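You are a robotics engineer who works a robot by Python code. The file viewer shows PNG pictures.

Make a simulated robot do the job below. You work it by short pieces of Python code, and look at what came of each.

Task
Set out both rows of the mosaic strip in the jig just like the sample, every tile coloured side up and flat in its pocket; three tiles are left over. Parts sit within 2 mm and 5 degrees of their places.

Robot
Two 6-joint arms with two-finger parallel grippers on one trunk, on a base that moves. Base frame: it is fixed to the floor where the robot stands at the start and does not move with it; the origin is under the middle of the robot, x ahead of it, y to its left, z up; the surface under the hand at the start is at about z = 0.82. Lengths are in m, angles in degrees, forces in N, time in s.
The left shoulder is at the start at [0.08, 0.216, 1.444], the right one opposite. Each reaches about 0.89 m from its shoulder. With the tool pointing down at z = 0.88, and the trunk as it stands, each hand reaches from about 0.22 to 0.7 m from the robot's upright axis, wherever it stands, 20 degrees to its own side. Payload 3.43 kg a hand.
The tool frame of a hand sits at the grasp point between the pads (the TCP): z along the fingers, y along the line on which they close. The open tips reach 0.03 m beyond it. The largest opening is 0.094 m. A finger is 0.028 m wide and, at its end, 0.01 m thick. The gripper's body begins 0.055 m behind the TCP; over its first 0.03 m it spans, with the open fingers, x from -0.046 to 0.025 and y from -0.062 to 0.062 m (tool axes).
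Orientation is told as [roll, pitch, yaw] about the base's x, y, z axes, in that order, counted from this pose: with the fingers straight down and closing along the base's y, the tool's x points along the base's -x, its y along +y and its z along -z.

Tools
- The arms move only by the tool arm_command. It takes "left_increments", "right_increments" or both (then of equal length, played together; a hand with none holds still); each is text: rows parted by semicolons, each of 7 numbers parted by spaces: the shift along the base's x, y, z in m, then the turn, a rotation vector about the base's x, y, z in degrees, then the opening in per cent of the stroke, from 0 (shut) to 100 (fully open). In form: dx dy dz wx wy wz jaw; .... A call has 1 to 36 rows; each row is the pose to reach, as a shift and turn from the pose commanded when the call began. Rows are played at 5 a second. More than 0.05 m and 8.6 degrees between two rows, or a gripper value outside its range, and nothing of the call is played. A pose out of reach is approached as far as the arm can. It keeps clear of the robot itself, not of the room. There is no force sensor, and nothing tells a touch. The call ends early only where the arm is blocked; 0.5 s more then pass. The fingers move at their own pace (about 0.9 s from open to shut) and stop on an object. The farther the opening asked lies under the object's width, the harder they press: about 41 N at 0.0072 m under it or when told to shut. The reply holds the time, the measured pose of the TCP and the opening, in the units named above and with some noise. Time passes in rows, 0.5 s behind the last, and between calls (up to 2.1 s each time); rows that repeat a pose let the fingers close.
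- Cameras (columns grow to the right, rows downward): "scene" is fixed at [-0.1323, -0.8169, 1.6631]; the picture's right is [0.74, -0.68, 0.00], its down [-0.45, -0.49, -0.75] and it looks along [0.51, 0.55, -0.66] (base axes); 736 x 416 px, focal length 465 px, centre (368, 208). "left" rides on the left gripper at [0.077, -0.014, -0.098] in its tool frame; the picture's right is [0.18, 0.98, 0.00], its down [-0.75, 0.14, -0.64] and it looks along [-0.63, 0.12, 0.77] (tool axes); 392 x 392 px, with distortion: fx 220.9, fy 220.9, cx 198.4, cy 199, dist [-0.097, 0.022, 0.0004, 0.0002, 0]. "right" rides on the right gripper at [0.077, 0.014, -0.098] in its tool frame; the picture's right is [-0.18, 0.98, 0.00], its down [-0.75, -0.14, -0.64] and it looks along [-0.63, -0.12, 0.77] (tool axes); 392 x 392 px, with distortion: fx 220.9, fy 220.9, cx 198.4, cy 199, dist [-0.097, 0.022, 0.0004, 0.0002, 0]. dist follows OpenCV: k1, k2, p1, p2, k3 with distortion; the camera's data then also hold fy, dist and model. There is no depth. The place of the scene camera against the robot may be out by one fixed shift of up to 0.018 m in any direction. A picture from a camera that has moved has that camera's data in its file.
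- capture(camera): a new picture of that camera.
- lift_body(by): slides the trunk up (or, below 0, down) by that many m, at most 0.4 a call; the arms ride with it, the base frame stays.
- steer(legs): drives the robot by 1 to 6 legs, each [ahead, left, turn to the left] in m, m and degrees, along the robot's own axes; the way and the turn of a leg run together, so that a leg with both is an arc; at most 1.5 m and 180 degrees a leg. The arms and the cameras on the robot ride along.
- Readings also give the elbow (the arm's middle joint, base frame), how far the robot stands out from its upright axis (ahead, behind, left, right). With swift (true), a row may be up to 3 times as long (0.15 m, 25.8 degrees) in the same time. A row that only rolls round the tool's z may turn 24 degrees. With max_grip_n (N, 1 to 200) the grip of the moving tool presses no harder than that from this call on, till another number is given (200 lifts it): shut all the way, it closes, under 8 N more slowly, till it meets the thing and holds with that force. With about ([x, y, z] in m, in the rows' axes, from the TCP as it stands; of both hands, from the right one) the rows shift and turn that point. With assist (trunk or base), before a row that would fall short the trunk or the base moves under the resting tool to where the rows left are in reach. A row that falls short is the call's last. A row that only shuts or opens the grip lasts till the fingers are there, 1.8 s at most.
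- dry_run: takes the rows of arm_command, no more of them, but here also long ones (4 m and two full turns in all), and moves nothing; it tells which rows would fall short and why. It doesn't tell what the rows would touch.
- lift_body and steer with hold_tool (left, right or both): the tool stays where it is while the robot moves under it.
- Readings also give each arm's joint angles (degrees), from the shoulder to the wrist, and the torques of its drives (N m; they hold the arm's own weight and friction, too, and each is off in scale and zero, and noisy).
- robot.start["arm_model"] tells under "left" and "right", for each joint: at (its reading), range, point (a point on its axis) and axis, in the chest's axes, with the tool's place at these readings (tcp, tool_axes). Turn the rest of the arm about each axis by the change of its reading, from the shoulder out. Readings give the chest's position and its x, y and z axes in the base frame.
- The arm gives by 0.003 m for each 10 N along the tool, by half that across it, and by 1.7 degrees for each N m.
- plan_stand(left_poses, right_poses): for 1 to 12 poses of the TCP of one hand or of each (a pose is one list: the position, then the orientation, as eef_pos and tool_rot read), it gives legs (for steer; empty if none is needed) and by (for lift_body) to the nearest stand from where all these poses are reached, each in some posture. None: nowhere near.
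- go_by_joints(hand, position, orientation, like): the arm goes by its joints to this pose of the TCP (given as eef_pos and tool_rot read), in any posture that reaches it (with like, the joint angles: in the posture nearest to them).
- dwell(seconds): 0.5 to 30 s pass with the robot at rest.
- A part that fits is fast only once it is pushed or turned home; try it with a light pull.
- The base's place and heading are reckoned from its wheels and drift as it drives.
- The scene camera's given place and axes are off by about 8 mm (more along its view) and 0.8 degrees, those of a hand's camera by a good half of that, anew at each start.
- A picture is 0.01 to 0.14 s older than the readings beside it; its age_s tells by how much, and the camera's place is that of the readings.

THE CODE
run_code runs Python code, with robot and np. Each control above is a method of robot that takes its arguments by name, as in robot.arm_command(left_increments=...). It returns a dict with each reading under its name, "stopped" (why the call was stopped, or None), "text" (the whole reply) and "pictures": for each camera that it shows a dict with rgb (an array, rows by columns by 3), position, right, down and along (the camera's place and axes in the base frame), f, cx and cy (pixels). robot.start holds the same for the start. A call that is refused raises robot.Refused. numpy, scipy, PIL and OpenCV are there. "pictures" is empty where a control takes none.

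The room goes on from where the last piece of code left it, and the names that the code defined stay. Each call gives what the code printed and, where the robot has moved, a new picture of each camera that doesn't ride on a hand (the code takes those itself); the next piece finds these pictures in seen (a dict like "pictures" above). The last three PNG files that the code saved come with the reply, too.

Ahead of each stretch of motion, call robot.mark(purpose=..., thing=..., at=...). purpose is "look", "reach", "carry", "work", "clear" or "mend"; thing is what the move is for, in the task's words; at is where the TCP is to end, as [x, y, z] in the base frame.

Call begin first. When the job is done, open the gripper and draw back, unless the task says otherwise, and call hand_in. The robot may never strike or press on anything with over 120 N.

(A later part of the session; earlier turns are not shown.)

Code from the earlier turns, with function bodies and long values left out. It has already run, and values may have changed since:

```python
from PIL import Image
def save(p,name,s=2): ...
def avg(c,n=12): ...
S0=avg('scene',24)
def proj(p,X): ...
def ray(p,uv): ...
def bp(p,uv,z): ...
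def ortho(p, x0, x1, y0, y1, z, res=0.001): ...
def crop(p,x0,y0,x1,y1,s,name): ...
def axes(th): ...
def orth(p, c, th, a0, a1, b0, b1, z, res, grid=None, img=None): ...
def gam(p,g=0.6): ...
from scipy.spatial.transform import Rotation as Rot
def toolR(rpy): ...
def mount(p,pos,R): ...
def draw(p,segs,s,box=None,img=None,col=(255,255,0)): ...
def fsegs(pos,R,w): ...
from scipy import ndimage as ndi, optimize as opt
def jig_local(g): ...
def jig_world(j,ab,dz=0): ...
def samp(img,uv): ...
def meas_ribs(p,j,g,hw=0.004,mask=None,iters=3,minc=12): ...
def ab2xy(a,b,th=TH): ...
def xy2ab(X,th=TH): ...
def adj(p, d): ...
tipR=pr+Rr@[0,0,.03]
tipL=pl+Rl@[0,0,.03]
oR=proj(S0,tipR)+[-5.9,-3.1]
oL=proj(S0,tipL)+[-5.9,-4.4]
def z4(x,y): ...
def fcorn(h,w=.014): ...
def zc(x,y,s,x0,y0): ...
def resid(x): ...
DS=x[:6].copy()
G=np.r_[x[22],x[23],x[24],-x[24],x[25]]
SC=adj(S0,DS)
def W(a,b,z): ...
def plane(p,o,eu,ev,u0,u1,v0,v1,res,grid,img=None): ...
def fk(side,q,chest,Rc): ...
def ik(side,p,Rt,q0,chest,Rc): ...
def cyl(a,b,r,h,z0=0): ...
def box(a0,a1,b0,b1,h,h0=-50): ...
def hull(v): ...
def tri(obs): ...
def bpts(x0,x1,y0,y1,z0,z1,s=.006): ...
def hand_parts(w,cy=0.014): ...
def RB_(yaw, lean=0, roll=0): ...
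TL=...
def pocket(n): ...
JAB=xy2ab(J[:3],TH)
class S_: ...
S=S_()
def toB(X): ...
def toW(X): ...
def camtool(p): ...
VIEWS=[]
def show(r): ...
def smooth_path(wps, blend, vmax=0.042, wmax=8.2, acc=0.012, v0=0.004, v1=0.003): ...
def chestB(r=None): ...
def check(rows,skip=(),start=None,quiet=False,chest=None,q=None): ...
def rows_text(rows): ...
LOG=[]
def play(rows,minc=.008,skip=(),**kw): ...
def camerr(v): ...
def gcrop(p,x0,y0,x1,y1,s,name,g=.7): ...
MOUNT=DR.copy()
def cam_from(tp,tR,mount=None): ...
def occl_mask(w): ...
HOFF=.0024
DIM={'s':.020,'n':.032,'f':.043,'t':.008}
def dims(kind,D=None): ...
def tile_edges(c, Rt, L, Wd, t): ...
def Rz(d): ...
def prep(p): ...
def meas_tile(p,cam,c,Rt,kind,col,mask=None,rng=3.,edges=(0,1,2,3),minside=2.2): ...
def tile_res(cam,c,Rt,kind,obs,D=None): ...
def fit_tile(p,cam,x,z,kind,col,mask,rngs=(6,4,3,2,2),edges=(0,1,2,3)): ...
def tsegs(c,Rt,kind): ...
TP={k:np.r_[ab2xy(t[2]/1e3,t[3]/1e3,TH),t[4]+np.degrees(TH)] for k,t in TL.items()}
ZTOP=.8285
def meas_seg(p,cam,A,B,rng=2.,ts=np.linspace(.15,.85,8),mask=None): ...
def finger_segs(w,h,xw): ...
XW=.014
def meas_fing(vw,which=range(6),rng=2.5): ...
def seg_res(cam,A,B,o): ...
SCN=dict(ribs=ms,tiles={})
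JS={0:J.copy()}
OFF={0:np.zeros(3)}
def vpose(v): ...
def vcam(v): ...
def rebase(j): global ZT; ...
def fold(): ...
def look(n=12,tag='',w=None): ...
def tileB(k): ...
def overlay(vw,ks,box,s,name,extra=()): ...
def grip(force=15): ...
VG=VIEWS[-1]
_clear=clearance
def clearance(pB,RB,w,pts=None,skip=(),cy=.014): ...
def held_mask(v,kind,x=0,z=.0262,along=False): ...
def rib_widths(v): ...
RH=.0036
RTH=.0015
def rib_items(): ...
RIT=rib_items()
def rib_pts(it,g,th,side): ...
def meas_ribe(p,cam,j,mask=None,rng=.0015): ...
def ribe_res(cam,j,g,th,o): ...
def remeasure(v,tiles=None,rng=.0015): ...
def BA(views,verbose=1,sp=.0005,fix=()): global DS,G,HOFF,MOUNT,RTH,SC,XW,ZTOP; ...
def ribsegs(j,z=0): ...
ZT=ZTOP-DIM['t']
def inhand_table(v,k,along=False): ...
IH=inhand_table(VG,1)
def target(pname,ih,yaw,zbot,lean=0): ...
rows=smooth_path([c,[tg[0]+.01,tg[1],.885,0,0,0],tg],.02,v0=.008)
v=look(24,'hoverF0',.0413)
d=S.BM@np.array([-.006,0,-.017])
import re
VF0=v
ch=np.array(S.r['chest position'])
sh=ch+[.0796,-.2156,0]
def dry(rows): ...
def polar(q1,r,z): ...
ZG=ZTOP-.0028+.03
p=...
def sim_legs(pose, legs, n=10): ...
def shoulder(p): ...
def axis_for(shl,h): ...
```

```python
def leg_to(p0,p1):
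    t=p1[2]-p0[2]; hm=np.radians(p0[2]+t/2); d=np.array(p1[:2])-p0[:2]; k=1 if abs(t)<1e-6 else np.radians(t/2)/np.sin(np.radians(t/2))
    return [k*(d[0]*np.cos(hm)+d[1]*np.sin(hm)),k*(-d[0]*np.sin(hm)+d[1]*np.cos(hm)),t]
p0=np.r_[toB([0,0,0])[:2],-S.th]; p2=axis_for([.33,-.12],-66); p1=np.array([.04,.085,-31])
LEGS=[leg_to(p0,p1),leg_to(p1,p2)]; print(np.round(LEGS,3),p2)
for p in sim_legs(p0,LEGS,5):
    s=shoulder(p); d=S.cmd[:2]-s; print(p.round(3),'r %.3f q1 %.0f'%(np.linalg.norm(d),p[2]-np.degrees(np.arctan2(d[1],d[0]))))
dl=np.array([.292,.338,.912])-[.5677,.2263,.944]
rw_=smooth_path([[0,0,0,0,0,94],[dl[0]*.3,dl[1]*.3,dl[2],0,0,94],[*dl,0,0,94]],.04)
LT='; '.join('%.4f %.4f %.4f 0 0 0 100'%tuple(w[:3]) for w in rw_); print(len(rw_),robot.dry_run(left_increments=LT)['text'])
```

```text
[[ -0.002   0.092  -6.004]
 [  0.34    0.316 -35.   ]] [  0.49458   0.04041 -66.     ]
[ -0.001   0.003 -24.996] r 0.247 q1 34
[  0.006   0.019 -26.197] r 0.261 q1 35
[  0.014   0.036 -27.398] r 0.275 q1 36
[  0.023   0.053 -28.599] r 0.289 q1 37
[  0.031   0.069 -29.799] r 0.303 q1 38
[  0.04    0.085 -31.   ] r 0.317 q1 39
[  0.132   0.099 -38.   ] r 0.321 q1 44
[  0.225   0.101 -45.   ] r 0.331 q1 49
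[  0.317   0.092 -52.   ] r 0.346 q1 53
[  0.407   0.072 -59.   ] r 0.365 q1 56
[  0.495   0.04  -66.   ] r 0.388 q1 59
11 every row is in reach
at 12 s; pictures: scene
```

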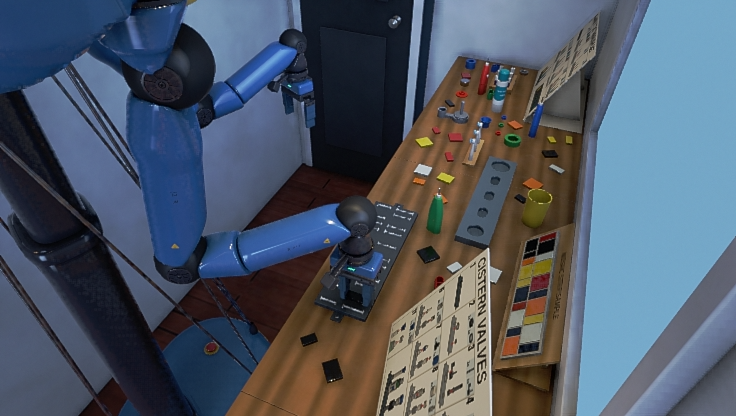

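```python
v=VF0; v['cp']=toW(S.cmd[:3]); v['cR']=v['tR'].copy()
def coarse_jig(v,j,R=.012,dth=0.):
    cam=vcam(v); g=ndi.gaussian_filter(v['fl'].min(2),1.0)-ndi.gaussian_filter(v['fl'].min(2),5); C=rib_pts(RIT,G,0,0); best=(-1e9,)
    c0=xy2ab(vpose(v)[0]-j[:3],j[3])
    for th in (np.radians(np.arange(-dth,dth+.01,.5)) if dth else [0]):
        Cr=(C-c0)@np.array([[np.cos(th),np.sin(th)],[-np.sin(th),np.cos(th)]])+c0
        D=np.stack(np.meshgrid(*[np.arange(-R,R+1e-6,.0007)]*2),-1).reshape(-1,2)
        uv=proj(cam,jig_world(j,Cr[None]+D[:,None],-.001)); ok=(uv>1).all(-1)&(uv<390).all(-1); ui=np.clip(np.round(uv).astype(int),0,391)
        ok&=v['mask'][ui[...,1],ui[...,0]]; sc=(np.clip(g[ui[...,1],ui[...,0]],-20,40)*ok).sum(1); k=sc.argmax()
        if sc[k]>best[0]: best=(sc[k],D[k],th)
    sc,d,th=best; o=(-c0)@np.array([[np.cos(th),np.sin(th)],[-np.sin(th),np.cos(th)]])+c0+d
    return np.r_[jig_world(j,o),j[3]+th],sc
for rg in(.0025,.0015):
    remeasure(v,[],rg); BA(VIEWS,verbose=0)
BA(VIEWS,verbose=2)
p1=np.array([.05,.062,-31]); LEGS=[leg_to(p0,p1),leg_to(p1,p2)]
robot.mark(purpose='clear',thing='idle left hand, out of the way of the bench things',at=[.292,.338,.912])
S.r=robot.arm_command(left_increments=LT); print(S.r['stopped'],S.r['left_eef_pos'],S.r['left_joint angles'])
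robot.mark(purpose='carry',thing='long black tile to far row pocket 1',at=list(toW(S.cmd[:3])))
before=np.array(S.r['right_eef_pos'])
S.r=robot.steer(legs=[[round(float(a),3) for a in l] for l in LEGS],hold_tool='right'); print(S.r['text'],np.array(S.r['right_eef_pos'])-before)
p=avg('right',8); save(p,'c1.png',3)
```

```text
mount [ 3.5  -0.1  12.61  6.55 -0.48 -6.95] +- [0.27 0.26 0.44 1.77 1.74 1.09]
ds [13.1  -1.71 10.74 -6.54  3.85 -9.97] +- [4.18 4.22 3.55 3.47 3.51 2.86]
g [ 22.47  44.15   9.03 -53.89   1.89] +- [0.03 0.13 0.05 0.13 0.07]
ztop [824.26] +- [0.77]
dim [19.59 31.98 42.14  6.46] +- [0.14 0.18 0.21 0.13]
fing [ 0.58 13.65] +- [0.13 0.08]
J0 [ 255.22 -332.57  833.61  437.23] +- [0.44 0.42 0.53 1.06]
off0 [-0.   -0.03 -0.04] +- [0.32 0.33 0.33]
v0 [ 0.11 -0.24  0.56 -0.53  0.81 -0.5 ] +- [0.32 0.31 0.32 1.3  1.35 0.99]
v1 [ 0.3  -0.02  1.04 -1.37  1.72 -0.22] +- [0.28 0.28 0.3  1.35 1.36 1.  ]
v2 [ 0.01  0.01  0.07 -0.39  0.49  0.74] +- [0.29 0.26 0.32 1.41 1.32 1.16]
v3 [-0.1   0.13 -0.22 -0.97  1.16  1.59] +- [0.29 0.26 0.31 1.44 1.34 1.31]
v4 [-0.31  0.08 -0.31 -0.7  -0.14  1.59] +- [0.3  0.26 0.33 1.43 1.36 1.33]
v5 [ 0.24 -0.24 -0.12  0.46 -0.49  0.51] +- [0.26 0.25 0.29 1.48 1.35 1.07]
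v6 [-0.25  0.27 -0.22  0.04 -0.34  1.17] +- [0.38 0.36 0.33 1.42 1.39 1.34]
{(1, 'pose'): (15, 0.95)}
None [0.294, 0.3387, 0.9128] [29.9, -15.3, 0.0, 129.0, 0.1, -113.7, -29.9]
clock: 26.2
left_eef_pos: [0.8835, 0.308, 0.9119]
left_tool_rot: [0.0, 0.0, -40.6]
left_opening: 0.094
left_joint angles: [29.9, -15.2, 0.0, 128.9, 0.0, -113.7, -29.9]
left_joint torques: [-0.36, 3.26, -0.14, 7.34, -0.07, 0.03, 0.0]
left_elbow: [0.5826, 0.3662, 1.0243]
right_eef_pos: [0.2949, -0.3521, 0.8799]
right_tool_rot: [0.1, 0.2, 25.7]
right_opening: 0.0413
right_joint angles: [59.0, 5.4, 0.0, 101.9, -0.2, -107.2, -125.4]
right_joint torques: [0.13, 10.68, 0.69, 7.69, -0.03, 0.02, -0.1]
right_elbow: [0.3485, -0.044, 1.0247]
trunk travel left (down, up): [-0.715, 0.125]
robot x, y, heading: [0.4395, 0.2452, -40.8]
stands out: [0.347, 0.388, 0.401, 0.637]
chest position: [0.4397, 0.2429, 1.3837]
chest axes: [[0.759, -0.6511, 0.0], [0.6511, 0.759, -0.0003], [0.0002, 0.0002, 1.0]] [ 0.0091  0.001  -0.0008]
at 26 s; pictures: scene, c1.png
```

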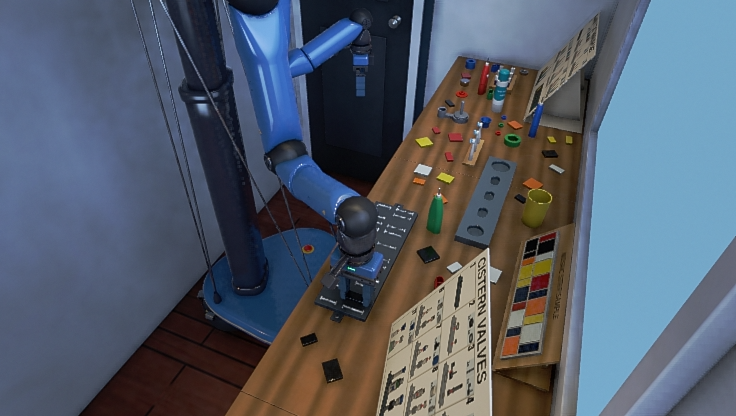

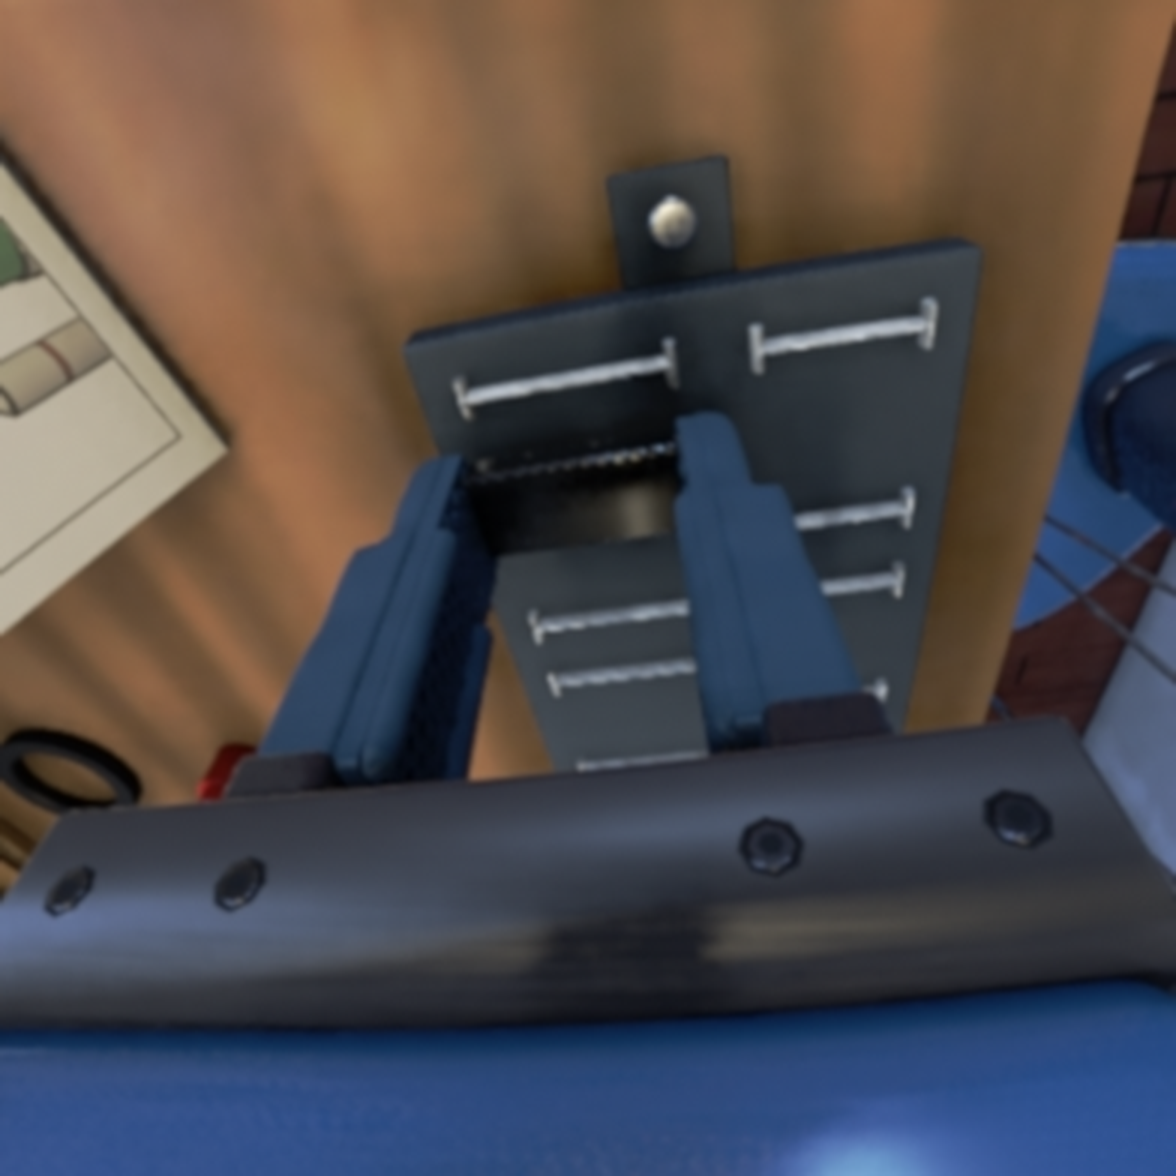

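```python
# ---- everything in the bench frame from here; ST[s] maps bench -> reckoned base frame
j0=JS[0]; ZJ=j0[2]
ST={0:np.r_[(np.r_[j0[:2],0]-Rz(np.degrees(j0[3]))@np.r_[JAB,0])[:2],j0[3]]}
def st_R(s): return Rot.from_euler('z',s[2]).as_matrix()
def r2b(s,p,R=None):
    M=st_R(s); pb=M.T@(np.asarray(p)-[s[0],s[1],0]); return pb if R is None else (pb,M.T@R)
TP={k:np.r_[r2b(ST[0],np.r_[t[:2],0])[:2],t[2]-np.degrees(ST[0][2])] for k,t in TP.items()}
for k in(7,18,19,23): TP[k]=np.array([TL[k][2]/1e3,TL[k][3]/1e3,TL[k][4]],float)
def jg(z=None): return np.r_[JAB,ZJ if z is None else z,0]
def scene_cam(ds=None,s=None):
    c=adj(S0,DS if ds is None else ds); s=ST[0] if s is None else s; M=st_R(s)
    c['position']=r2b(s,c['position'])
    for k in('right','down','along'): c[k]=M.T@c[k]
    return c
def vpose(v): d=v.get('d',np.zeros(6)); return r2b(ST[v['stand']],v['cp']+OFF[v['stand']]+d[:3],Rot.from_rotvec(d[3:]).as_matrix()@v['cR'])
def tz(k): return ZTOP if not isinstance(k,str) else ZJ-RH+DIM['t']
def remeasure(v,tiles=None,rng=.0015):
    cam=vcam(v)
    for k in list(v['tiles']) if tiles is None else tiles:
        v['tiles'][k]=meas_tile(v,cam,np.r_[TP[k][:2],tz(k)],Rz(TP[k][2]),TL[k][1],TL[k][0],v['mask'],2)
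    v['ribe']=meas_ribe(v,cam,jg(),v.get('rmask',v['mask']),rng)
def BA(views,verbose=1,sp=.0005):
    global MOUNT,DS,SC,G,ZTOP,HOFF,XW,RTH,ZJ
    names=[];vals=[]
    def add(n,v): names.append((n,len(np.atleast_1d(v)))); vals.append(np.atleast_1d(v).astype(float))
    add('mount',MOUNT); add('ds',DS); add('g',[G[0],G[1],G[2],G[4],RTH]); add('z',[ZTOP,ZJ]); add('dim',[DIM[k] for k in 'snft']); add('fing',[HOFF,XW])
    stands=sorted({v['stand'] for v in views}|{0})
    for s in stands: add('S%d'%s,ST[s]); add('off%d'%s,OFF[s])
    tk=sorted({k for v in views for k in v.get('tiles',{})},key=str)
    for k in tk: add('T%s'%k,TP[k]*[1,1,np.pi/180])
    for i,v in enumerate(views): add('v%d'%i,v.get('d',np.zeros(6)))
    sl={};o=0
    for n,l in names: sl[n]=slice(o,o+l); o+=l
    def unpack(x):
        g_=x[sl['g']]; return np.array([g_[0],g_[1],g_[2],-g_[2],g_[3]]),g_[4],dict(zip('snft',x[sl['dim']])),x[sl['z']],x[sl['mount']]
    def fv(x,i):
        v=views[i]; g,th,D,z,m=unpack(x); r={}
        d=x[sl['v%d'%i]]; p=v['cp']+x[sl['off%d'%v['stand']]]+d[:3]; R=Rot.from_rotvec(d[3:]).as_matrix()@v['cR']; cam=cam_from(*r2b(x[sl['S%d'%v['stand']]],p,R),m)
        r[i,'pose']=np.r_[d[:3]/v.get('sp',sp),d[3:]/np.radians(.2),(p-v['tp'])/.0009,(p-v['r']['right_eef_pos'])/.0009,Rot.from_matrix(R@v['tR'].T).as_rotvec()/np.radians(.1)]
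        if len(v.get('ribe',())): r[i,'rib']=ribe_res(cam,jg(z[1]),g,th,v['ribe'])/.5
        for k,obs in v.get('tiles',{}).items():
            t=x[sl['T%s'%k]]; r[i,k]=tile_res(cam,np.r_[t[:2],z[0] if not isinstance(k,str) else z[1]-RH+D['t']],Rz(np.degrees(t[2])),TL[k][1],obs,D)/(1.2 if TL[k][0]=='black' else .7)
        if v.get('fing'):
            c0=cam_from(np.zeros(3),np.eye(3),m); sg=finger_segs(v['w'],*x[sl['fing']]); r[i,'f']=np.concatenate([seg_res(c0,*sg[j],ob) for j,ob in v['fing'].items()])/.6
        return r
    def fg(x):
        g,th,D,z,m=unpack(x); r={}; ds=x[sl['ds']]; Sw=adj(S0,ds); Sc=scene_cam(ds,x[sl['S0']])
        r['s','rib']=(proj(Sc,jig_world(jg(z[1]),jig_local(g),-.001))-np.array(list(SCN['ribs'].values()))).ravel()/.6
        r['s','tip']=np.r_[proj(Sw,tipR)-oR,proj(Sw,tipL)-oL]/1.
        for k,obs in SCN['tiles'].items():
            if k in tk: t=x[sl['T%s'%k]]; r['s',k]=tile_res(Sc,np.r_[t[:2],z[0]],Rz(np.degrees(t[2])),TL[k][1],obs,D)/1.2
        r['prior']=np.r_[ds[:3]/[.008,.008,.012],ds[3:]/np.radians(.6),m[:3]/[.004,.004,.01],m[3:]/np.radians(.4),(x[sl['fing']]-[.001,.0138])/[.003,.0005],(D['t']-.0065)/.002,(D['n']-.032)/.005,(th-.0015)/.001]
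        return r
    cat=lambda r:np.concatenate(list(r.values()))
    x=np.concatenate(vals)
    for it in range(3):
        A=np.eye(len(x))*1e2; bb=np.zeros(len(x))
        for i in list(range(len(views)))+[-1]:
            ff=(lambda y:cat(fg(y))) if i<0 else (lambda y:cat(fv(y,i)))
            use=['mount','ds','g','z','dim','fing','S0']+['T%s'%k for k in tk if k in SCN['tiles']] if i<0 else ['mount','g','z','dim','fing','S%d'%views[i]['stand'],'off%d'%views[i]['stand'],'v%d'%i]+['T%s'%k for k in views[i]['tiles']]
            cols=np.concatenate([np.arange(sl[n].start,sl[n].stop) for n in use]); r0=ff(x); B=np.zeros((len(r0),len(cols)))
            for ci,c in enumerate(cols): y=x.copy(); y[c]+=1e-6; B[:,ci]=(ff(y)-r0)/1e-6
            w=1/(1+(r0/1.5)**2); A[np.ix_(cols,cols)]+=B.T@(B*w[:,None]); bb[cols]+=B.T@(w*r0)
        x=x-np.linalg.solve(A,bb)
    sd=np.sqrt(np.diag(np.linalg.inv(A)))
    G,RTH,D,(ZTOP,ZJ),MOUNT=unpack(x); MOUNT=MOUNT.copy(); DIM.update(D); DS=x[sl['ds']].copy(); HOFF,XW=x[sl['fing']]
    for s in stands: ST[s]=x[sl['S%d'%s]].copy(); OFF[s]=x[sl['off%d'%s]].copy()
    SC=scene_cam()
    for k in tk: TP[k]=x[sl['T%s'%k]]*[1,1,180/np.pi]
    for i,v in enumerate(views): v['d']=x[sl['v%d'%i]].copy()
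    if verbose:
        for n,l in names:
            if n[0]!='T' and (n[0]!='v' or (verbose>1 and int(n[1:])>=len(views)-verbose*3)): print(n,(x[sl[n]]*1e3).round(2),'+-',(sd[sl[n]]*1e3).round(2))
        rr={}
        for i in range(len(views)): rr.update(fv(x,i))
        rr.update(fg(x)); print({k:(len(r),round(float(np.sqrt(np.mean(r**2))),2)) for k,r in rr.items() if len(r) and np.sqrt(np.mean(r**2))>.9})
    sync()
def sync():
    # refresh the bench frame of the present stand and the true aim in it
    global ZT
    s=S.stand; pw=toW(S.cmd[:3])+OFF[s]; yw=S.cmd[3]+S.th
    for v in VIEWS:
        if v['stand']==s: v['cp']=v['cp']+OFF[s]
    OFF[s]=np.zeros(3); S.BM=st_R(ST[s]); S.org=np.r_[ST[s][:2],0]; S.th=np.degrees(ST[s][2]); S.cmd[:3]=toB(pw); S.cmd[3]=yw-S.th; ZT=ZTOP-DIM['t']
def new_stand(tag,w):
    s=S.stand; S.stand=s+1; ST[s+1]=ST[s].copy(); OFF[s+1]=np.zeros(3)
    v=look(24,tag,w); Rb=S.BM.T@v['tR']
    S.cmd[:3]=0.5*(toB(v['tp'])+toB(S.r['right_eef_pos'])); S.cmd[3]=np.degrees(np.arctan2(-Rb[0,1],Rb[1,1]))
    v['cp']=toW(S.cmd[:3]); v['cR']=S.BM@RB_(*S.cmd[3:5]); return v
def coarse_stand(v,R=.02,dth=1.5):
    j,sc=coarse_jig(v,jg(),R,dth); s=ST[v['stand']]; M=st_R(s)
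    o=M@np.r_[j[:2],0]+[s[0],s[1],0]; th=s[2]+j[3]
    ST[v['stand']]=np.r_[(o-Rz(np.degrees(th))@np.r_[JAB,0])[:2],th]; print('coarse',((j[:2]-JAB)*1e3).round(1),np.degrees(j[3]).round(2),round(sc))
def overlay(vw,ks,box,s,name,extra=(),g=.7):
    cam=vcam(vw); p_,R_=vpose(vw)
    sg=[[p_+R_@a,p_+R_@b] for a,b in finger_segs(vw['w'],HOFF,XW)]+list(extra)
    for k in ks:
        t,b=tile_edges(np.r_[TP[k][:2],tz(k)],Rz(TP[k][2]),*dims(TL[k][1]),DIM['t']); sg+=[np.r_[t,t[:1]]]
    Image.fromarray(draw(cam,sg,s,box,gam(vw,g),(0,255,255))).save(name)
VIEWS[1]['sp']=.0015; VIEWS[0]['sp']=.001; VF0['sp']=.001
v=new_stand('stand1',.0413); held_mask(v,'Sf',IH[0][0],IH[0][2]); coarse_stand(v)
for rg in(.0022,.0015): remeasure(v,[],rg); BA(VIEWS,verbose=0 if rg>.002 else 2)
print(len(v['ribe']),S.cmd,vpose(v)[0],chestB()[0])
overlay(v,[],(40,0,392,270),4,'c1.png',ribsegs(jg()))
```

```text
coarse [ 9.1 -3.4] 0.5 1183
Traceback (most recent call last):
  File "code32", line 103, in <module>
    for rg in(.0022,.0015): remeasure(v,[],rg); BA(VIEWS,verbose=0 if rg>.002 else 2)
                                                ~~^^^^^^^^^^^^^^^^^^^^^^^^^^^^^^^^^^^
  File "code32", line 62, in BA
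    cols=np.concatenate([np.arange(sl[n].start,sl[n].stop) for n in use]); r0=ff(x); B=np.zeros((len(r0),len(cols)))
                                                                              ~~^^^
  File "code32", line 60, in <lambda>
    ff=(lambda y:cat(fg(y))) if i<0 else (lambda y:cat(fv(y,i)))
                                                       ~~^^^^^
  File "code32", line 40, in fv
    r[i,'pose']=np.r_[d[:3]/v.get('sp',sp),d[3:]/np.radians(.2),(p-v['tp'])/.0009,(p-v['r']['right_eef_pos'])/.0009,Rot.from_matrix(R@v['tR'].T).as_rotvec()/np.radians(.1)]
                      ~~~~~^~~~~~~~~~~~~~~
ValueError: operands could not be broadcast together with shapes (3,) (3,392,392)
at 26 s; pictures: none, as the robot has not moved
```

```python
for vw in VIEWS:
    if 'sp' in vw and np.ndim(vw['sp'])==0: vw['sig']=vw.pop('sp')
import types
BA=types.FunctionType(BA.__code__,BA.__globals__,'BA',BA.__defaults__)
def patch(code):
    return code.replace(co_consts=tuple(patch(c) if isinstance(c,types.CodeType) else ('sig' if isinstance(c,str) and c=='sp' else c) for c in code.co_consts))
BA.__code__=patch(BA.__code__)
for rg in(.0022,.0015): remeasure(v,[],rg); BA(VIEWS,verbose=0 if rg>.002 else 2)
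print(len(v['ribe']),S.cmd,vpose(v)[0],chestB()[0])
overlay(v,[],(40,0,392,270),4,'c1.png',ribsegs(jg()))
```

```text
mount [ 3.53 -0.05 12.52  6.78 -0.69 -6.77] +- [0.27 0.27 0.47 1.79 1.79 1.13]
ds [12.67 -1.63 10.36 -6.51  4.16 -9.8 ] +- [4.2  4.22 3.61 3.47 3.52 2.88]
g [ 22.48  44.18   9.03 -53.91   1.9 ] +- [0.03 0.13 0.05 0.14 0.07]
z [824.25 833.56] +- [0.78 0.56]
dim [19.59 31.99 42.14  6.46] +- [0.14 0.19 0.21 0.13]
fing [ 0.6  13.65] +- [0.14 0.08]
S0 [  2.2   -2.41 436.81] +- [0.51 0.68 1.19]
off0 [-0.05 -0.03 -0.2 ] +- [0.36 0.36 0.35]
S1 [  9.48  -4.09 446.13] +- [1.23 1.05 2.88]
off1 [ 0.  0. -0.] +- [0.87 0.81 0.62]
v2 [ 0.07  0.02  0.16 -0.47  0.52  0.88] +- [0.3  0.28 0.33 1.51 1.4  1.22]
v3 [-0.05  0.13 -0.13 -1.12  1.26  1.81] +- [0.3  0.28 0.32 1.52 1.42 1.36]
v4 [-0.26  0.07 -0.24 -0.81 -0.19  1.8 ] +- [0.31 0.28 0.33 1.52 1.45 1.39]
v5 [ 0.21 -0.24 -0.02  0.66 -0.56  0.43] +- [0.33 0.32 0.33 1.56 1.44 1.13]
v6 [-0.38  0.32 -0.15  0.03 -0.48  1.27] +- [0.49 0.46 0.4  1.52 1.49 1.43]
v7 [ 0.   -0.    0.   -0.37  3.4   0.  ] +- [0.5  0.5  0.5  1.52 1.55 1.56]
{}
34 [ 0.10792 -0.43737  0.87961  0.11132  0.       0.     ] [ 0.10792 -0.43737  0.87961] [0.49468 0.03719 1.3837 ]
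at 26 s; pictures: c1.png
```

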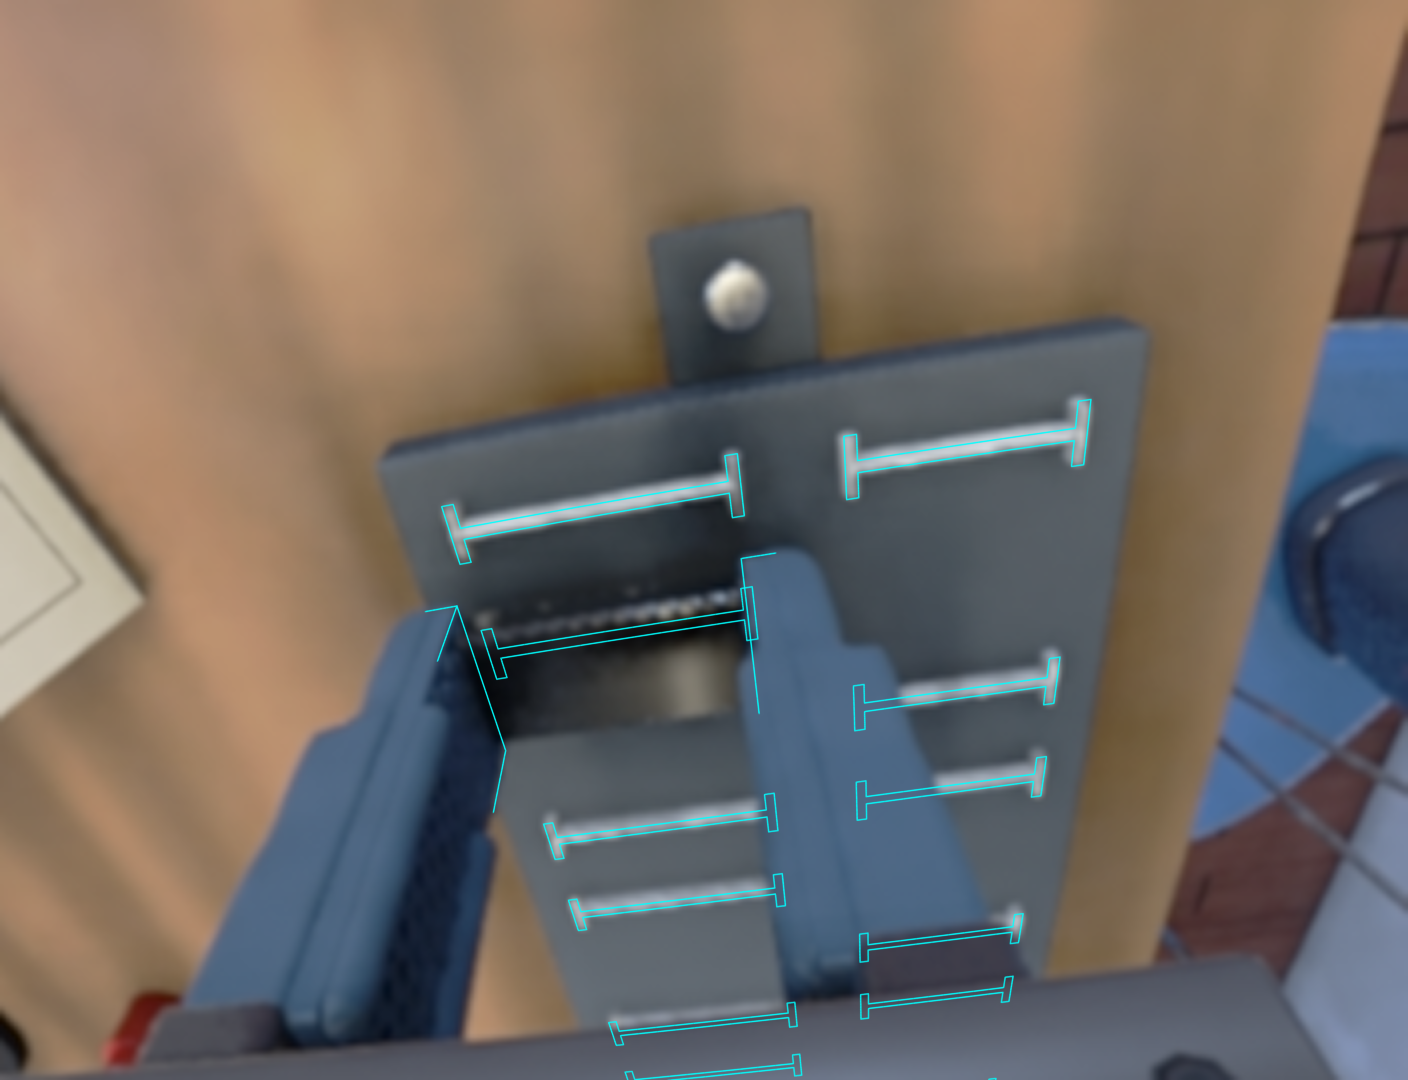

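```python
def play(rows,minc=.008,skip=(),**kw):
    rows=np.array(rows); e,c,_=check(rows,skip)
    assert e<.002 and c>minc,('unsafe',e,c)
    txt=rows_text(rows); d=robot.dry_run(right_increments=txt)['text']
    assert d.startswith('every row'),d
    r=robot.arm_command(right_increments=txt,**kw); S.r=r; S.cmd=rows[-1].copy()
    LOG.append((S.cmd.copy(),{k:v for k,v in r.items() if k not in('pictures',)}))
    print('  t',r['clock'],'err',((toB(r['right_eef_pos'])-S.cmd[:3])*1e3).round(1),'open',r['right_opening'],'chest z',r['chest position'][2],'tq',r['right_joint torques'][:4])
    if r['stopped'] or 'out of reach' in r['text']: print(r['text']); raise RuntimeError('stopped')
    return r
def inhand_table(v,k,along=False):
    p_,R_=vpose(v); cam=vcam(v); col,kind=TL[k][:2]
    ya=np.degrees(np.arctan2(R_[1,1],R_[0,1]))+(90 if along else 0)
    yh=np.r_[R_[:2,1],0]; xh=np.array([yh[1],-yh[0],0]); tip=p_+R_@[0,0,.028]; o=np.r_[tip[:2],ZTOP]
    x=np.array([(np.r_[TP[k][:2],ZTOP]-o)@xh,0.]); ed=(1,3) if along else (0,2)
    for rng in(3,2,2):
        obs=meas_tile(v,cam,o+x[0]*xh,Rz(ya+x[1]),kind,col,v['mask'],rng,ed)
        s=opt.least_squares(lambda y:tile_res(cam,o+y[0]*xh,Rz(ya+y[1]),kind,obs),x,x_scale=[1e-3,1],loss='soft_l1',f_scale=.7); x=s.x
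    c=R_.T@(o+x[0]*xh-p_); c[1]=0
    return c,R_.T@Rz(ya+x[1]),(round(x[1],2),len(obs),round(np.sqrt(np.mean(s.fun**2)),2),[round(float(s.fun[(obs[:,0]==e)&(obs[:,1]==l)].mean()),2) for e in ed for l in(0,1) if ((obs[:,0]==e)&(obs[:,1]==l)).any()])
IH=inhand_table(VG,1); print(IH[0],IH[2],'protrusion',IH[0][2]+DIM['t']-.03)
def locate(v,rngs=(.0018,.0013),sp=.0007):
    # the view's own pose from the ribs and any tiles already measured
    for rg in rngs:
        remeasure(v,None,rg)
        def f(d):
            p=v['cp']+d[:3]; R=Rot.from_rotvec(d[3:]).as_matrix()@v['cR']; cam=cam_from(*r2b(ST[v['stand']],p,R))
            r=[d[:3]/sp,d[3:]/np.radians(.15),Rot.from_matrix(R@v['tR'].T).as_rotvec()/np.radians(.1)]
            if len(v['ribe']): r.append(ribe_res(cam,jg(),G,RTH,v['ribe'])/.5)
            for k,obs in v['tiles'].items():
                if len(obs): r.append(tile_res(cam,np.r_[TP[k][:2],tz(k)],Rz(TP[k][2]),TL[k][1],obs)/1.2)
            return np.concatenate(r)
        s=opt.least_squares(f,v.get('d',np.zeros(6)),x_scale=1e-3,loss='cauchy',f_scale=1.5); v['d']=s.x
    sd=np.sqrt(np.diag(np.linalg.inv(s.jac.T@s.jac))); p,R=vpose(v); e=p-S.cmd[:3]; ey=np.degrees(Rot.from_matrix(R@RB_(*S.cmd[3:5]).T).as_rotvec())
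    print('  located: n',len(v['ribe']),'rms %.2f'%np.sqrt(np.mean(s.fun[9:]**2)) if len(s.fun)>9 else '','off mm',(e*1e3).round(2),'sd',(sd[:3]*1e3).round(2),'deg',ey.round(2))
    return e,ey
def heldsegs(v,ih,kind):
    p,R=vpose(v); t,b=tile_edges(p+R@ih[0],R@ih[1],*dims(kind),DIM['t']); return [np.r_[t,t[:1]],np.r_[b,b[:1]]]
tg=target('F0',IH,0,ZJ+.002); c=S.cmd
rows=smooth_path([c,tg+[0,0,.005,0,0,0],tg],.004,acc=.004,v0=.003,v1=.0015)
play(rows,skip=('jig',))
v=look(24,'lowF0',.0413); held_mask(v,'Sf',IH[0][0],IH[0][2]); e,ey=locate(v)
overlay(v,[],(120,110,290,230),8,'c1.png',ribsegs(jg())+heldsegs(v,IH,'Sf'),g=.55); gcrop(v,120,110,290,230,8,'c2.png',.55)
```

```text
[0.00137 0.      0.02456] (np.float64(0.51), 18, np.float64(0.54), [0.41, 0.56]) protrusion 0.001028286086855179
3 rows ik 0.0000 qmin [  59.    5.   99.   -0. -107. -126.] qmax [  60.    6.  101.   -0. -105. -125.] [('board1', 51, 'finger', 1)]
  t 27.0 err [-1.4 -0.9  0.3] open 0.0413 chest z 1.3837 tq [0.11, 11.78, 0.28, 8.2]
  located: n 16 rms 0.26 off mm [-0.86 -0.16 -0.28] sd [0.21 0.22 0.33] deg [0.11 0.19 0.07]
at 27 s; pictures: scene, c1.png, c2.png
```

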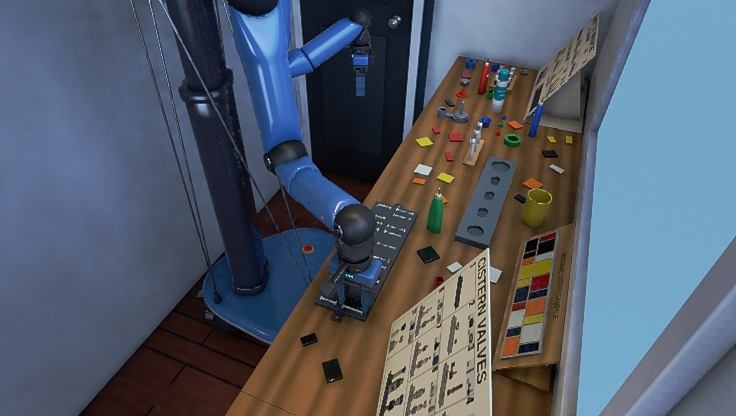

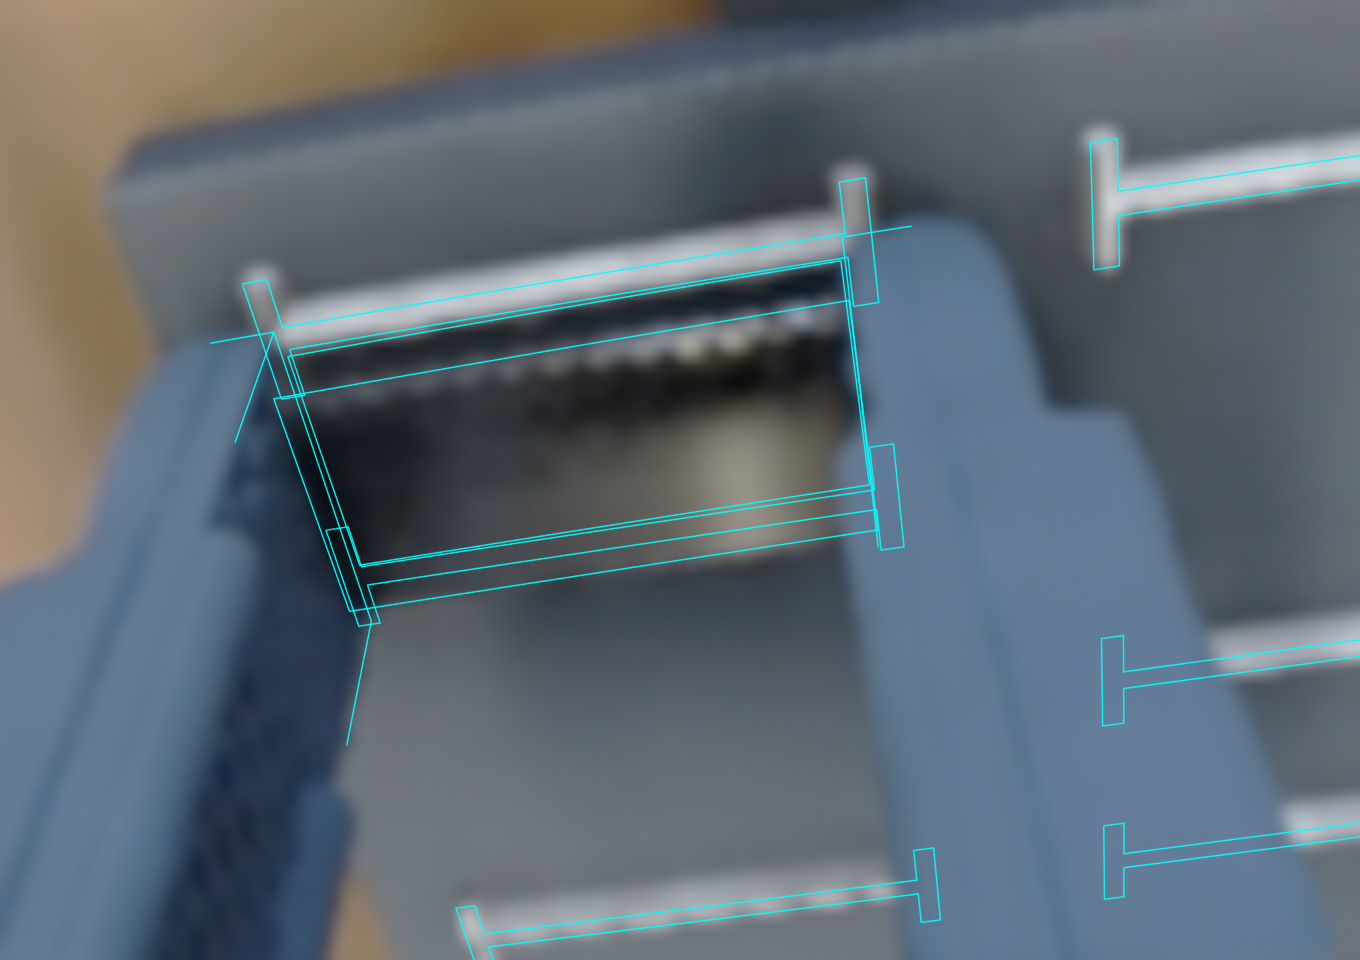

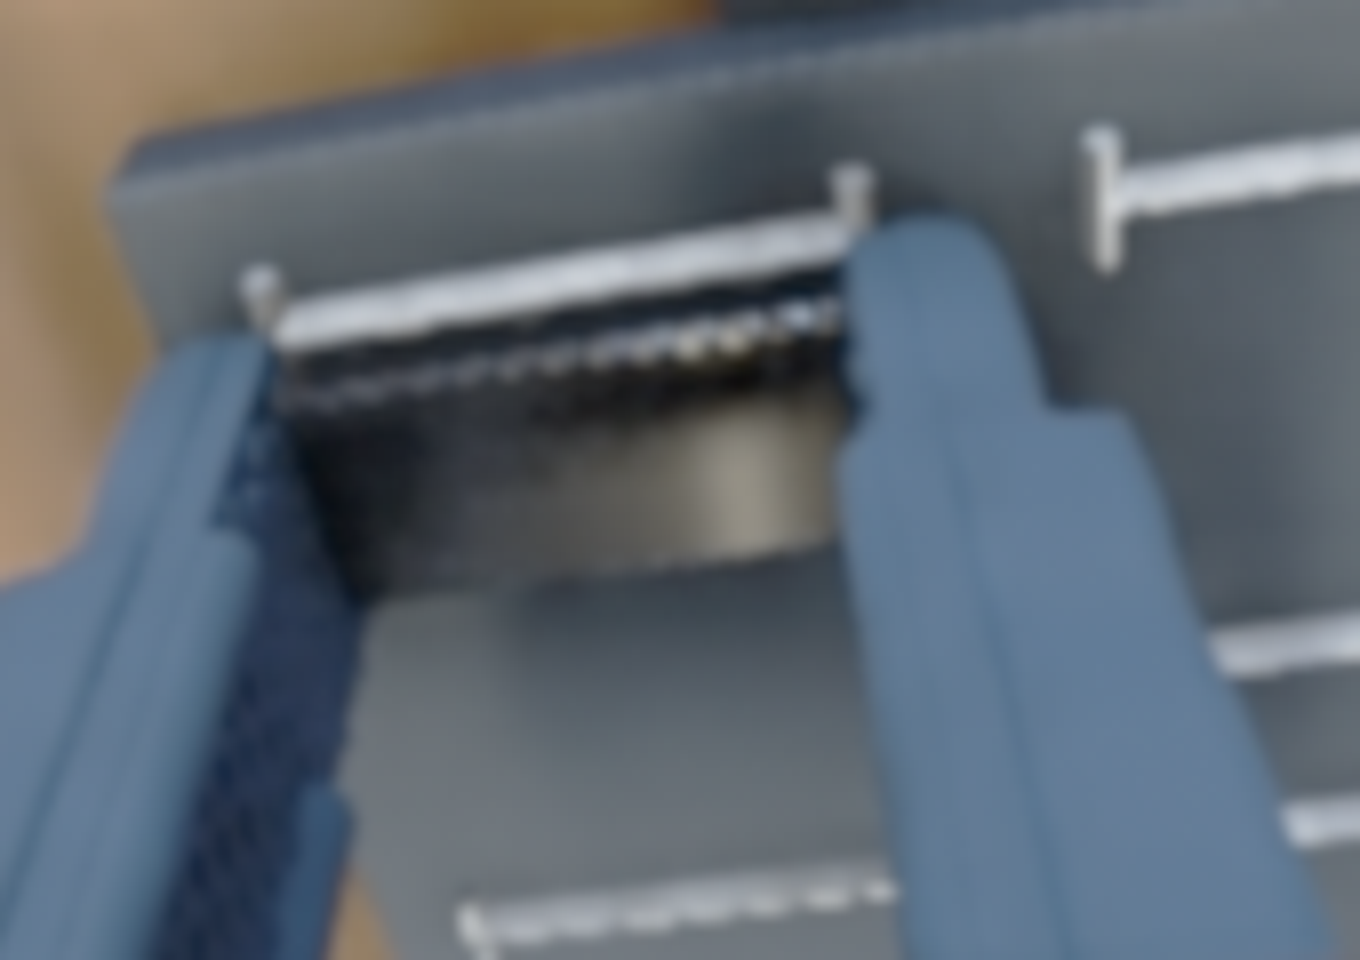

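```python
c=S.cmd.copy(); t1=c.copy(); t1[:2]-=e[:2]; t1[2]-=.0008; t2=t1.copy(); t2[2]=ZJ+.03-e[2]-.0002
print(c,t2)
play([t1,t2],skip=('jig',))
v=look(24,'inF0',.0413); held_mask(v,'Sf',IH[0][0],IH[0][2]); e,ey=locate(v)
overlay(v,[],(120,110,290,230),8,'c1.png',ribsegs(jg())+heldsegs(v,IH,'Sf'),g=.55); gcrop(v,120,110,290,230,8,'c2.png',.55)
```

```text
[ 0.10204 -0.43755  0.86658  0.       0.       0.     ] [ 0.10291 -0.43738  0.86364  0.       0.       0.     ]
2 rows ik 0.0000 qmin [  60.    5.   99.   -0. -105. -126.] qmax [  60.    5.   99.   -0. -104. -126.] [('board1', 51, 'finger', 0)]
  t 27.6 err [-0.1  0.3  2.7] open 0.0413 chest z 1.3837 tq [-0.44, 10.78, 0.42, 7.93]
  located: n 16 rms 0.29 off mm [-0.1   0.01  1.17] sd [0.2  0.22 0.34] deg [0.09 0.16 0.1 ]
at 28 s; pictures: scene, c1.png, c2.png
```

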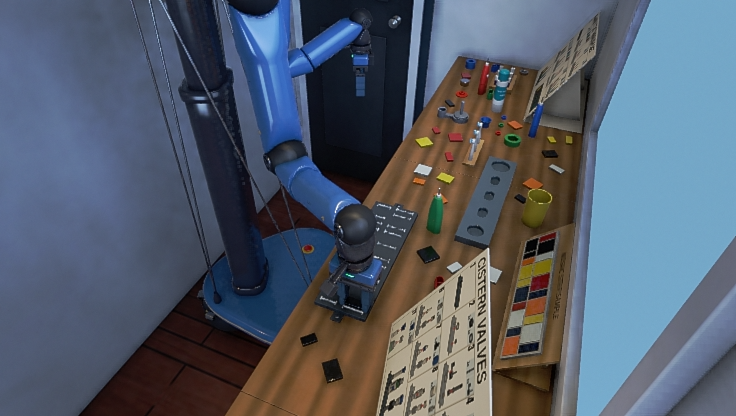

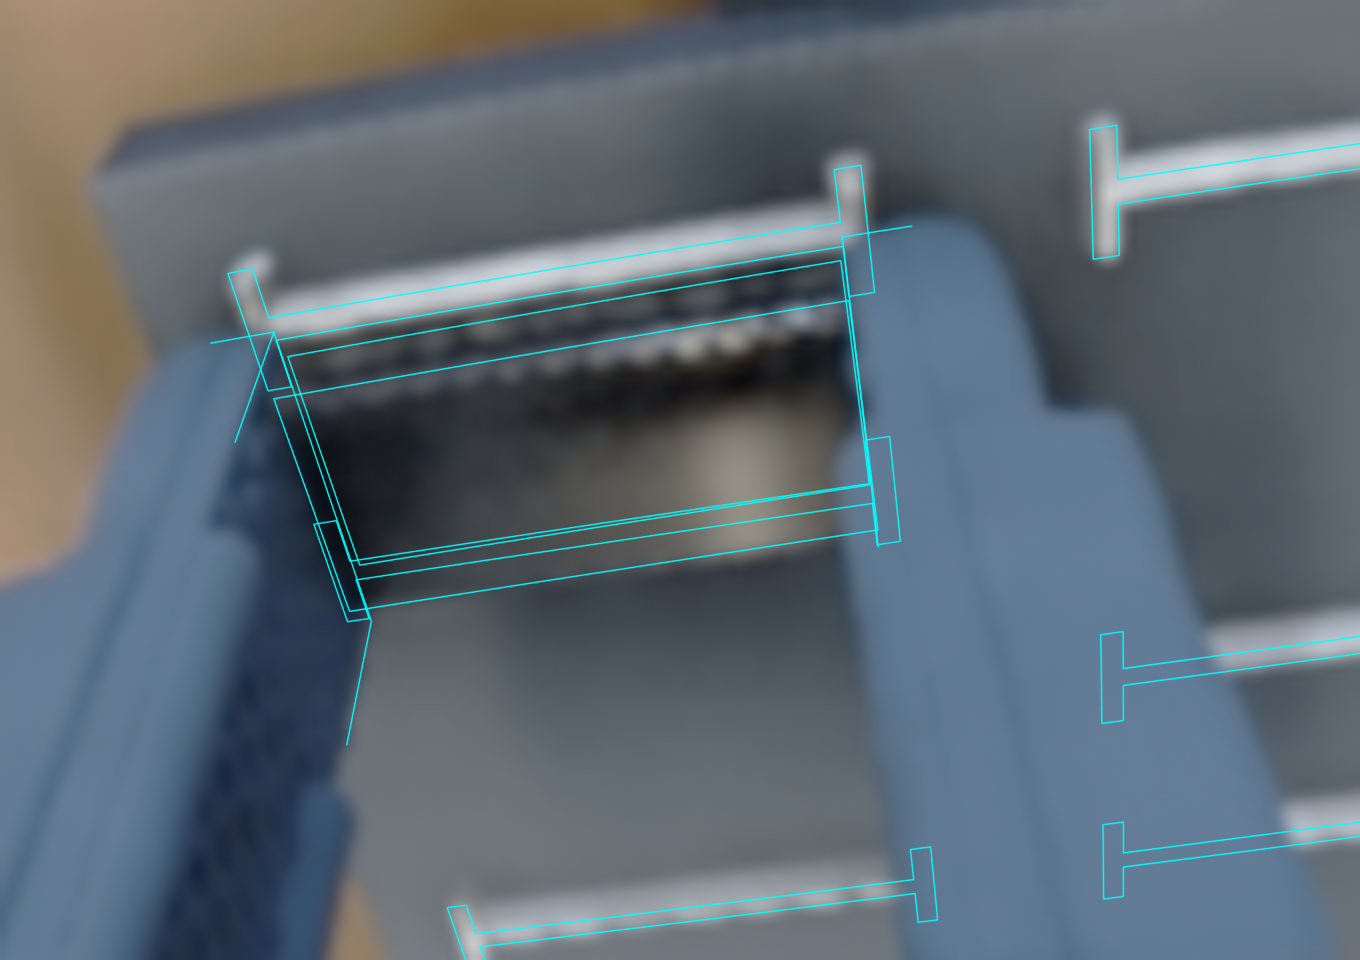

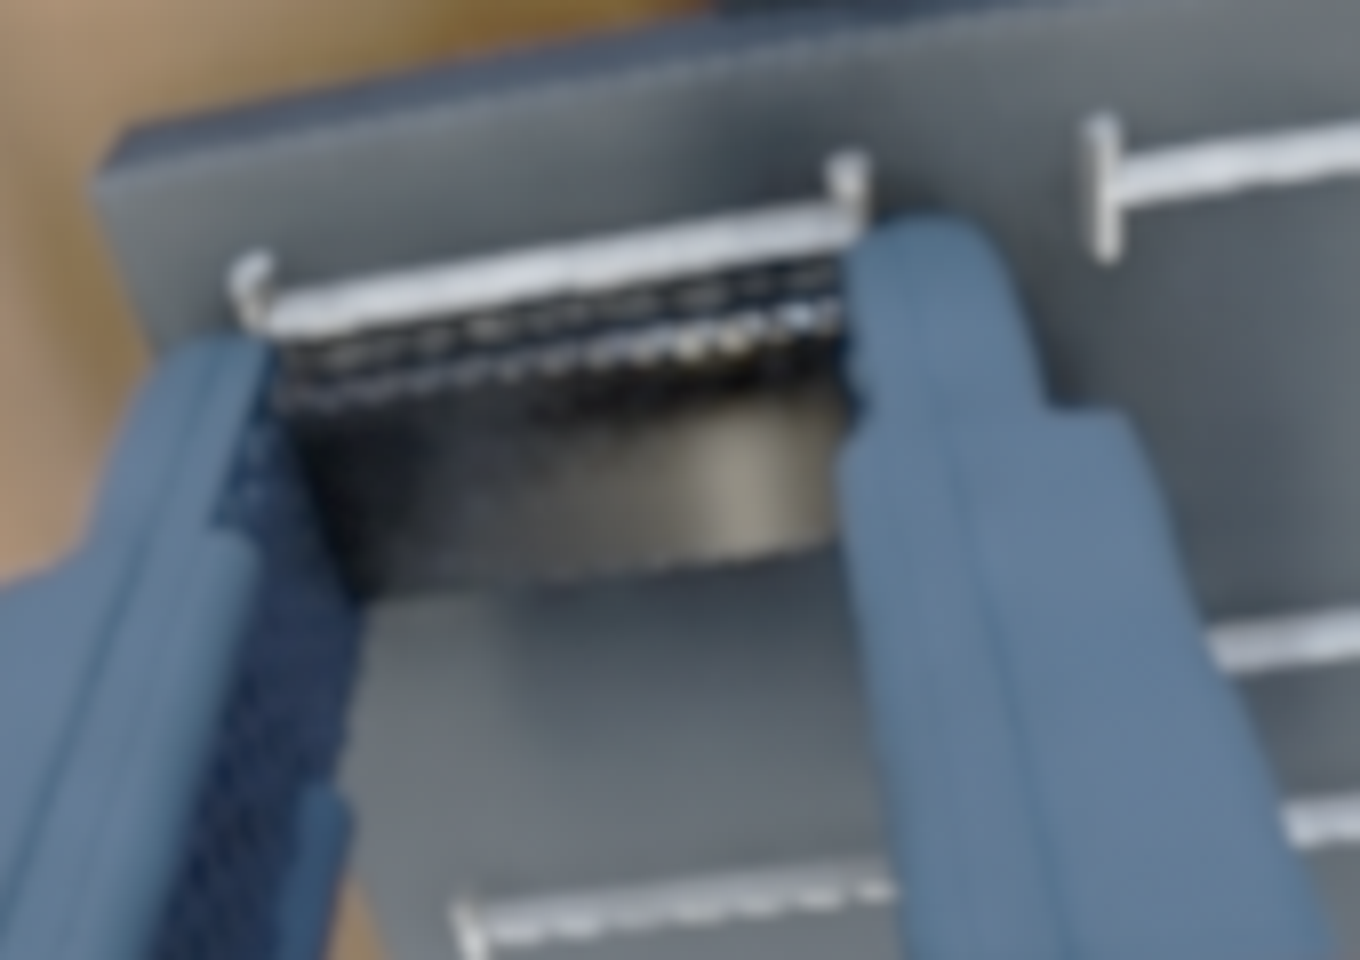

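```python
v2=look(24,'inF0b',.0413); held_mask(v2,'Sf',IH[0][0],IH[0][2]); print(camerr(v2),camerr(v),v2['age_s']); e,ey=locate(v2,sp=.0015); locate(v,sp=.0015)
print(np.abs(v2['fl']-v['fl']).mean()); print(LOG[-1][1]['text'])
```

```text
(array([ 0.55, -2.06,  1.17]), array([0.1 , 0.2 , 0.15])) (array([ 0.55, -2.06,  1.17]), array([0.1 , 0.2 , 0.15])) 0.022
  located: n 16 rms 0.27 off mm [-0.15 -0.01  1.26] sd [0.21 0.22 0.35] deg [0.09 0.17 0.1 ]
  located: n 16 rms 0.26 off mm [-0.15 -0.02  1.26] sd [0.21 0.22 0.35] deg [0.09 0.17 0.1 ]
0.9588042
clock: 27.6
left_eef_pos: [0.8833, 0.3077, 0.912]
left_tool_rot: [0.0, 0.0, -40.6]
left_opening: 0.094
left_joint angles: [29.9, -15.2, 0.0, 128.9, 0.0, -113.7, -29.9]
left_joint torques: [0.23, 3.35, 0.24, 6.95, -0.16, 0.03, -0.03]
left_elbow: [0.5826, 0.3662, 1.0243]
right_eef_pos: [0.2908, -0.354, 0.8663]
right_tool_rot: [0.1, 0.2, 25.7]
right_opening: 0.0413
right_joint angles: [59.6, 5.4, 0.0, 99.2, -0.2, -104.6, -126.0]
right_joint torques: [-0.44, 10.78, 0.42, 7.93, -0.05, -0.06, -0.11]
right_elbow: [0.3467, -0.0401, 1.0261]
right joints allow a turn about the tool's z of: [290.0, -40.0]
trunk travel left (down, up): [-0.715, 0.125]
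robot x, y, heading: [0.4394, 0.2452, -40.8]
stands out: [0.347, 0.388, 0.4, 0.642]
chest position: [0.4395, 0.2426, 1.3837]
chest axes: [[0.759, -0.6511, -0.0001], [0.6511, 0.759, 0.0001], [0.0, -0.0001, 1.0]]
at 28 s; pictures: none, as the robot has not moved
```

```python
VIEWS.remove(v) if False else VIEWS.pop(-2)
c=S.cmd.copy(); t1=c.copy(); t1[0]-=.0007; t1[2]-=.0003; t2=t1.copy(); t2[2]-=.0005
play([t1,t2],skip=('jig',))
v=look(24,'inF0c',.0413); held_mask(v,'Sf',IH[0][0],IH[0][2]); e,ey=locate(v,sp=.0015); print(vpose(v)[0],'tips above ribs',vpose(v)[0][2]-.03-ZJ, S.r['right_joint angles'],S.r['right_joint torques'])
overlay(v,[],(120,110,290,230),8,'c1.png',ribsegs(jg())+heldsegs(v,IH,'Sf'),g=.55); gcrop(v,120,110,290,230,8,'c2.png',.55)
```

```text
2 rows ik 0.0000 qmin [  60.    5.   99.   -0. -104. -126.] qmax [  60.    5.   99.   -0. -104. -126.] [('board1', 51, 'finger', 0)]
  t 28.1 err [0.5 0.3 3.4] open 0.0413 chest z 1.384 tq [0.44, 10.95, 0.63, 7.08]
  located: n 16 rms 0.30 off mm [ 0.35 -0.05  1.99] sd [0.21 0.22 0.35] deg [0.03 0.1  0.16]
[ 0.10255 -0.43743  0.86482] tips above ribs 0.0012658520505347548 [59.6, 5.6, 0.0, 98.9, -0.1, -104.5, -126.1] [0.44, 10.95, 0.63, 7.08, -0.24, 0.22, -0.13]
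at 28 s; pictures: scene, c1.png, c2.png
```

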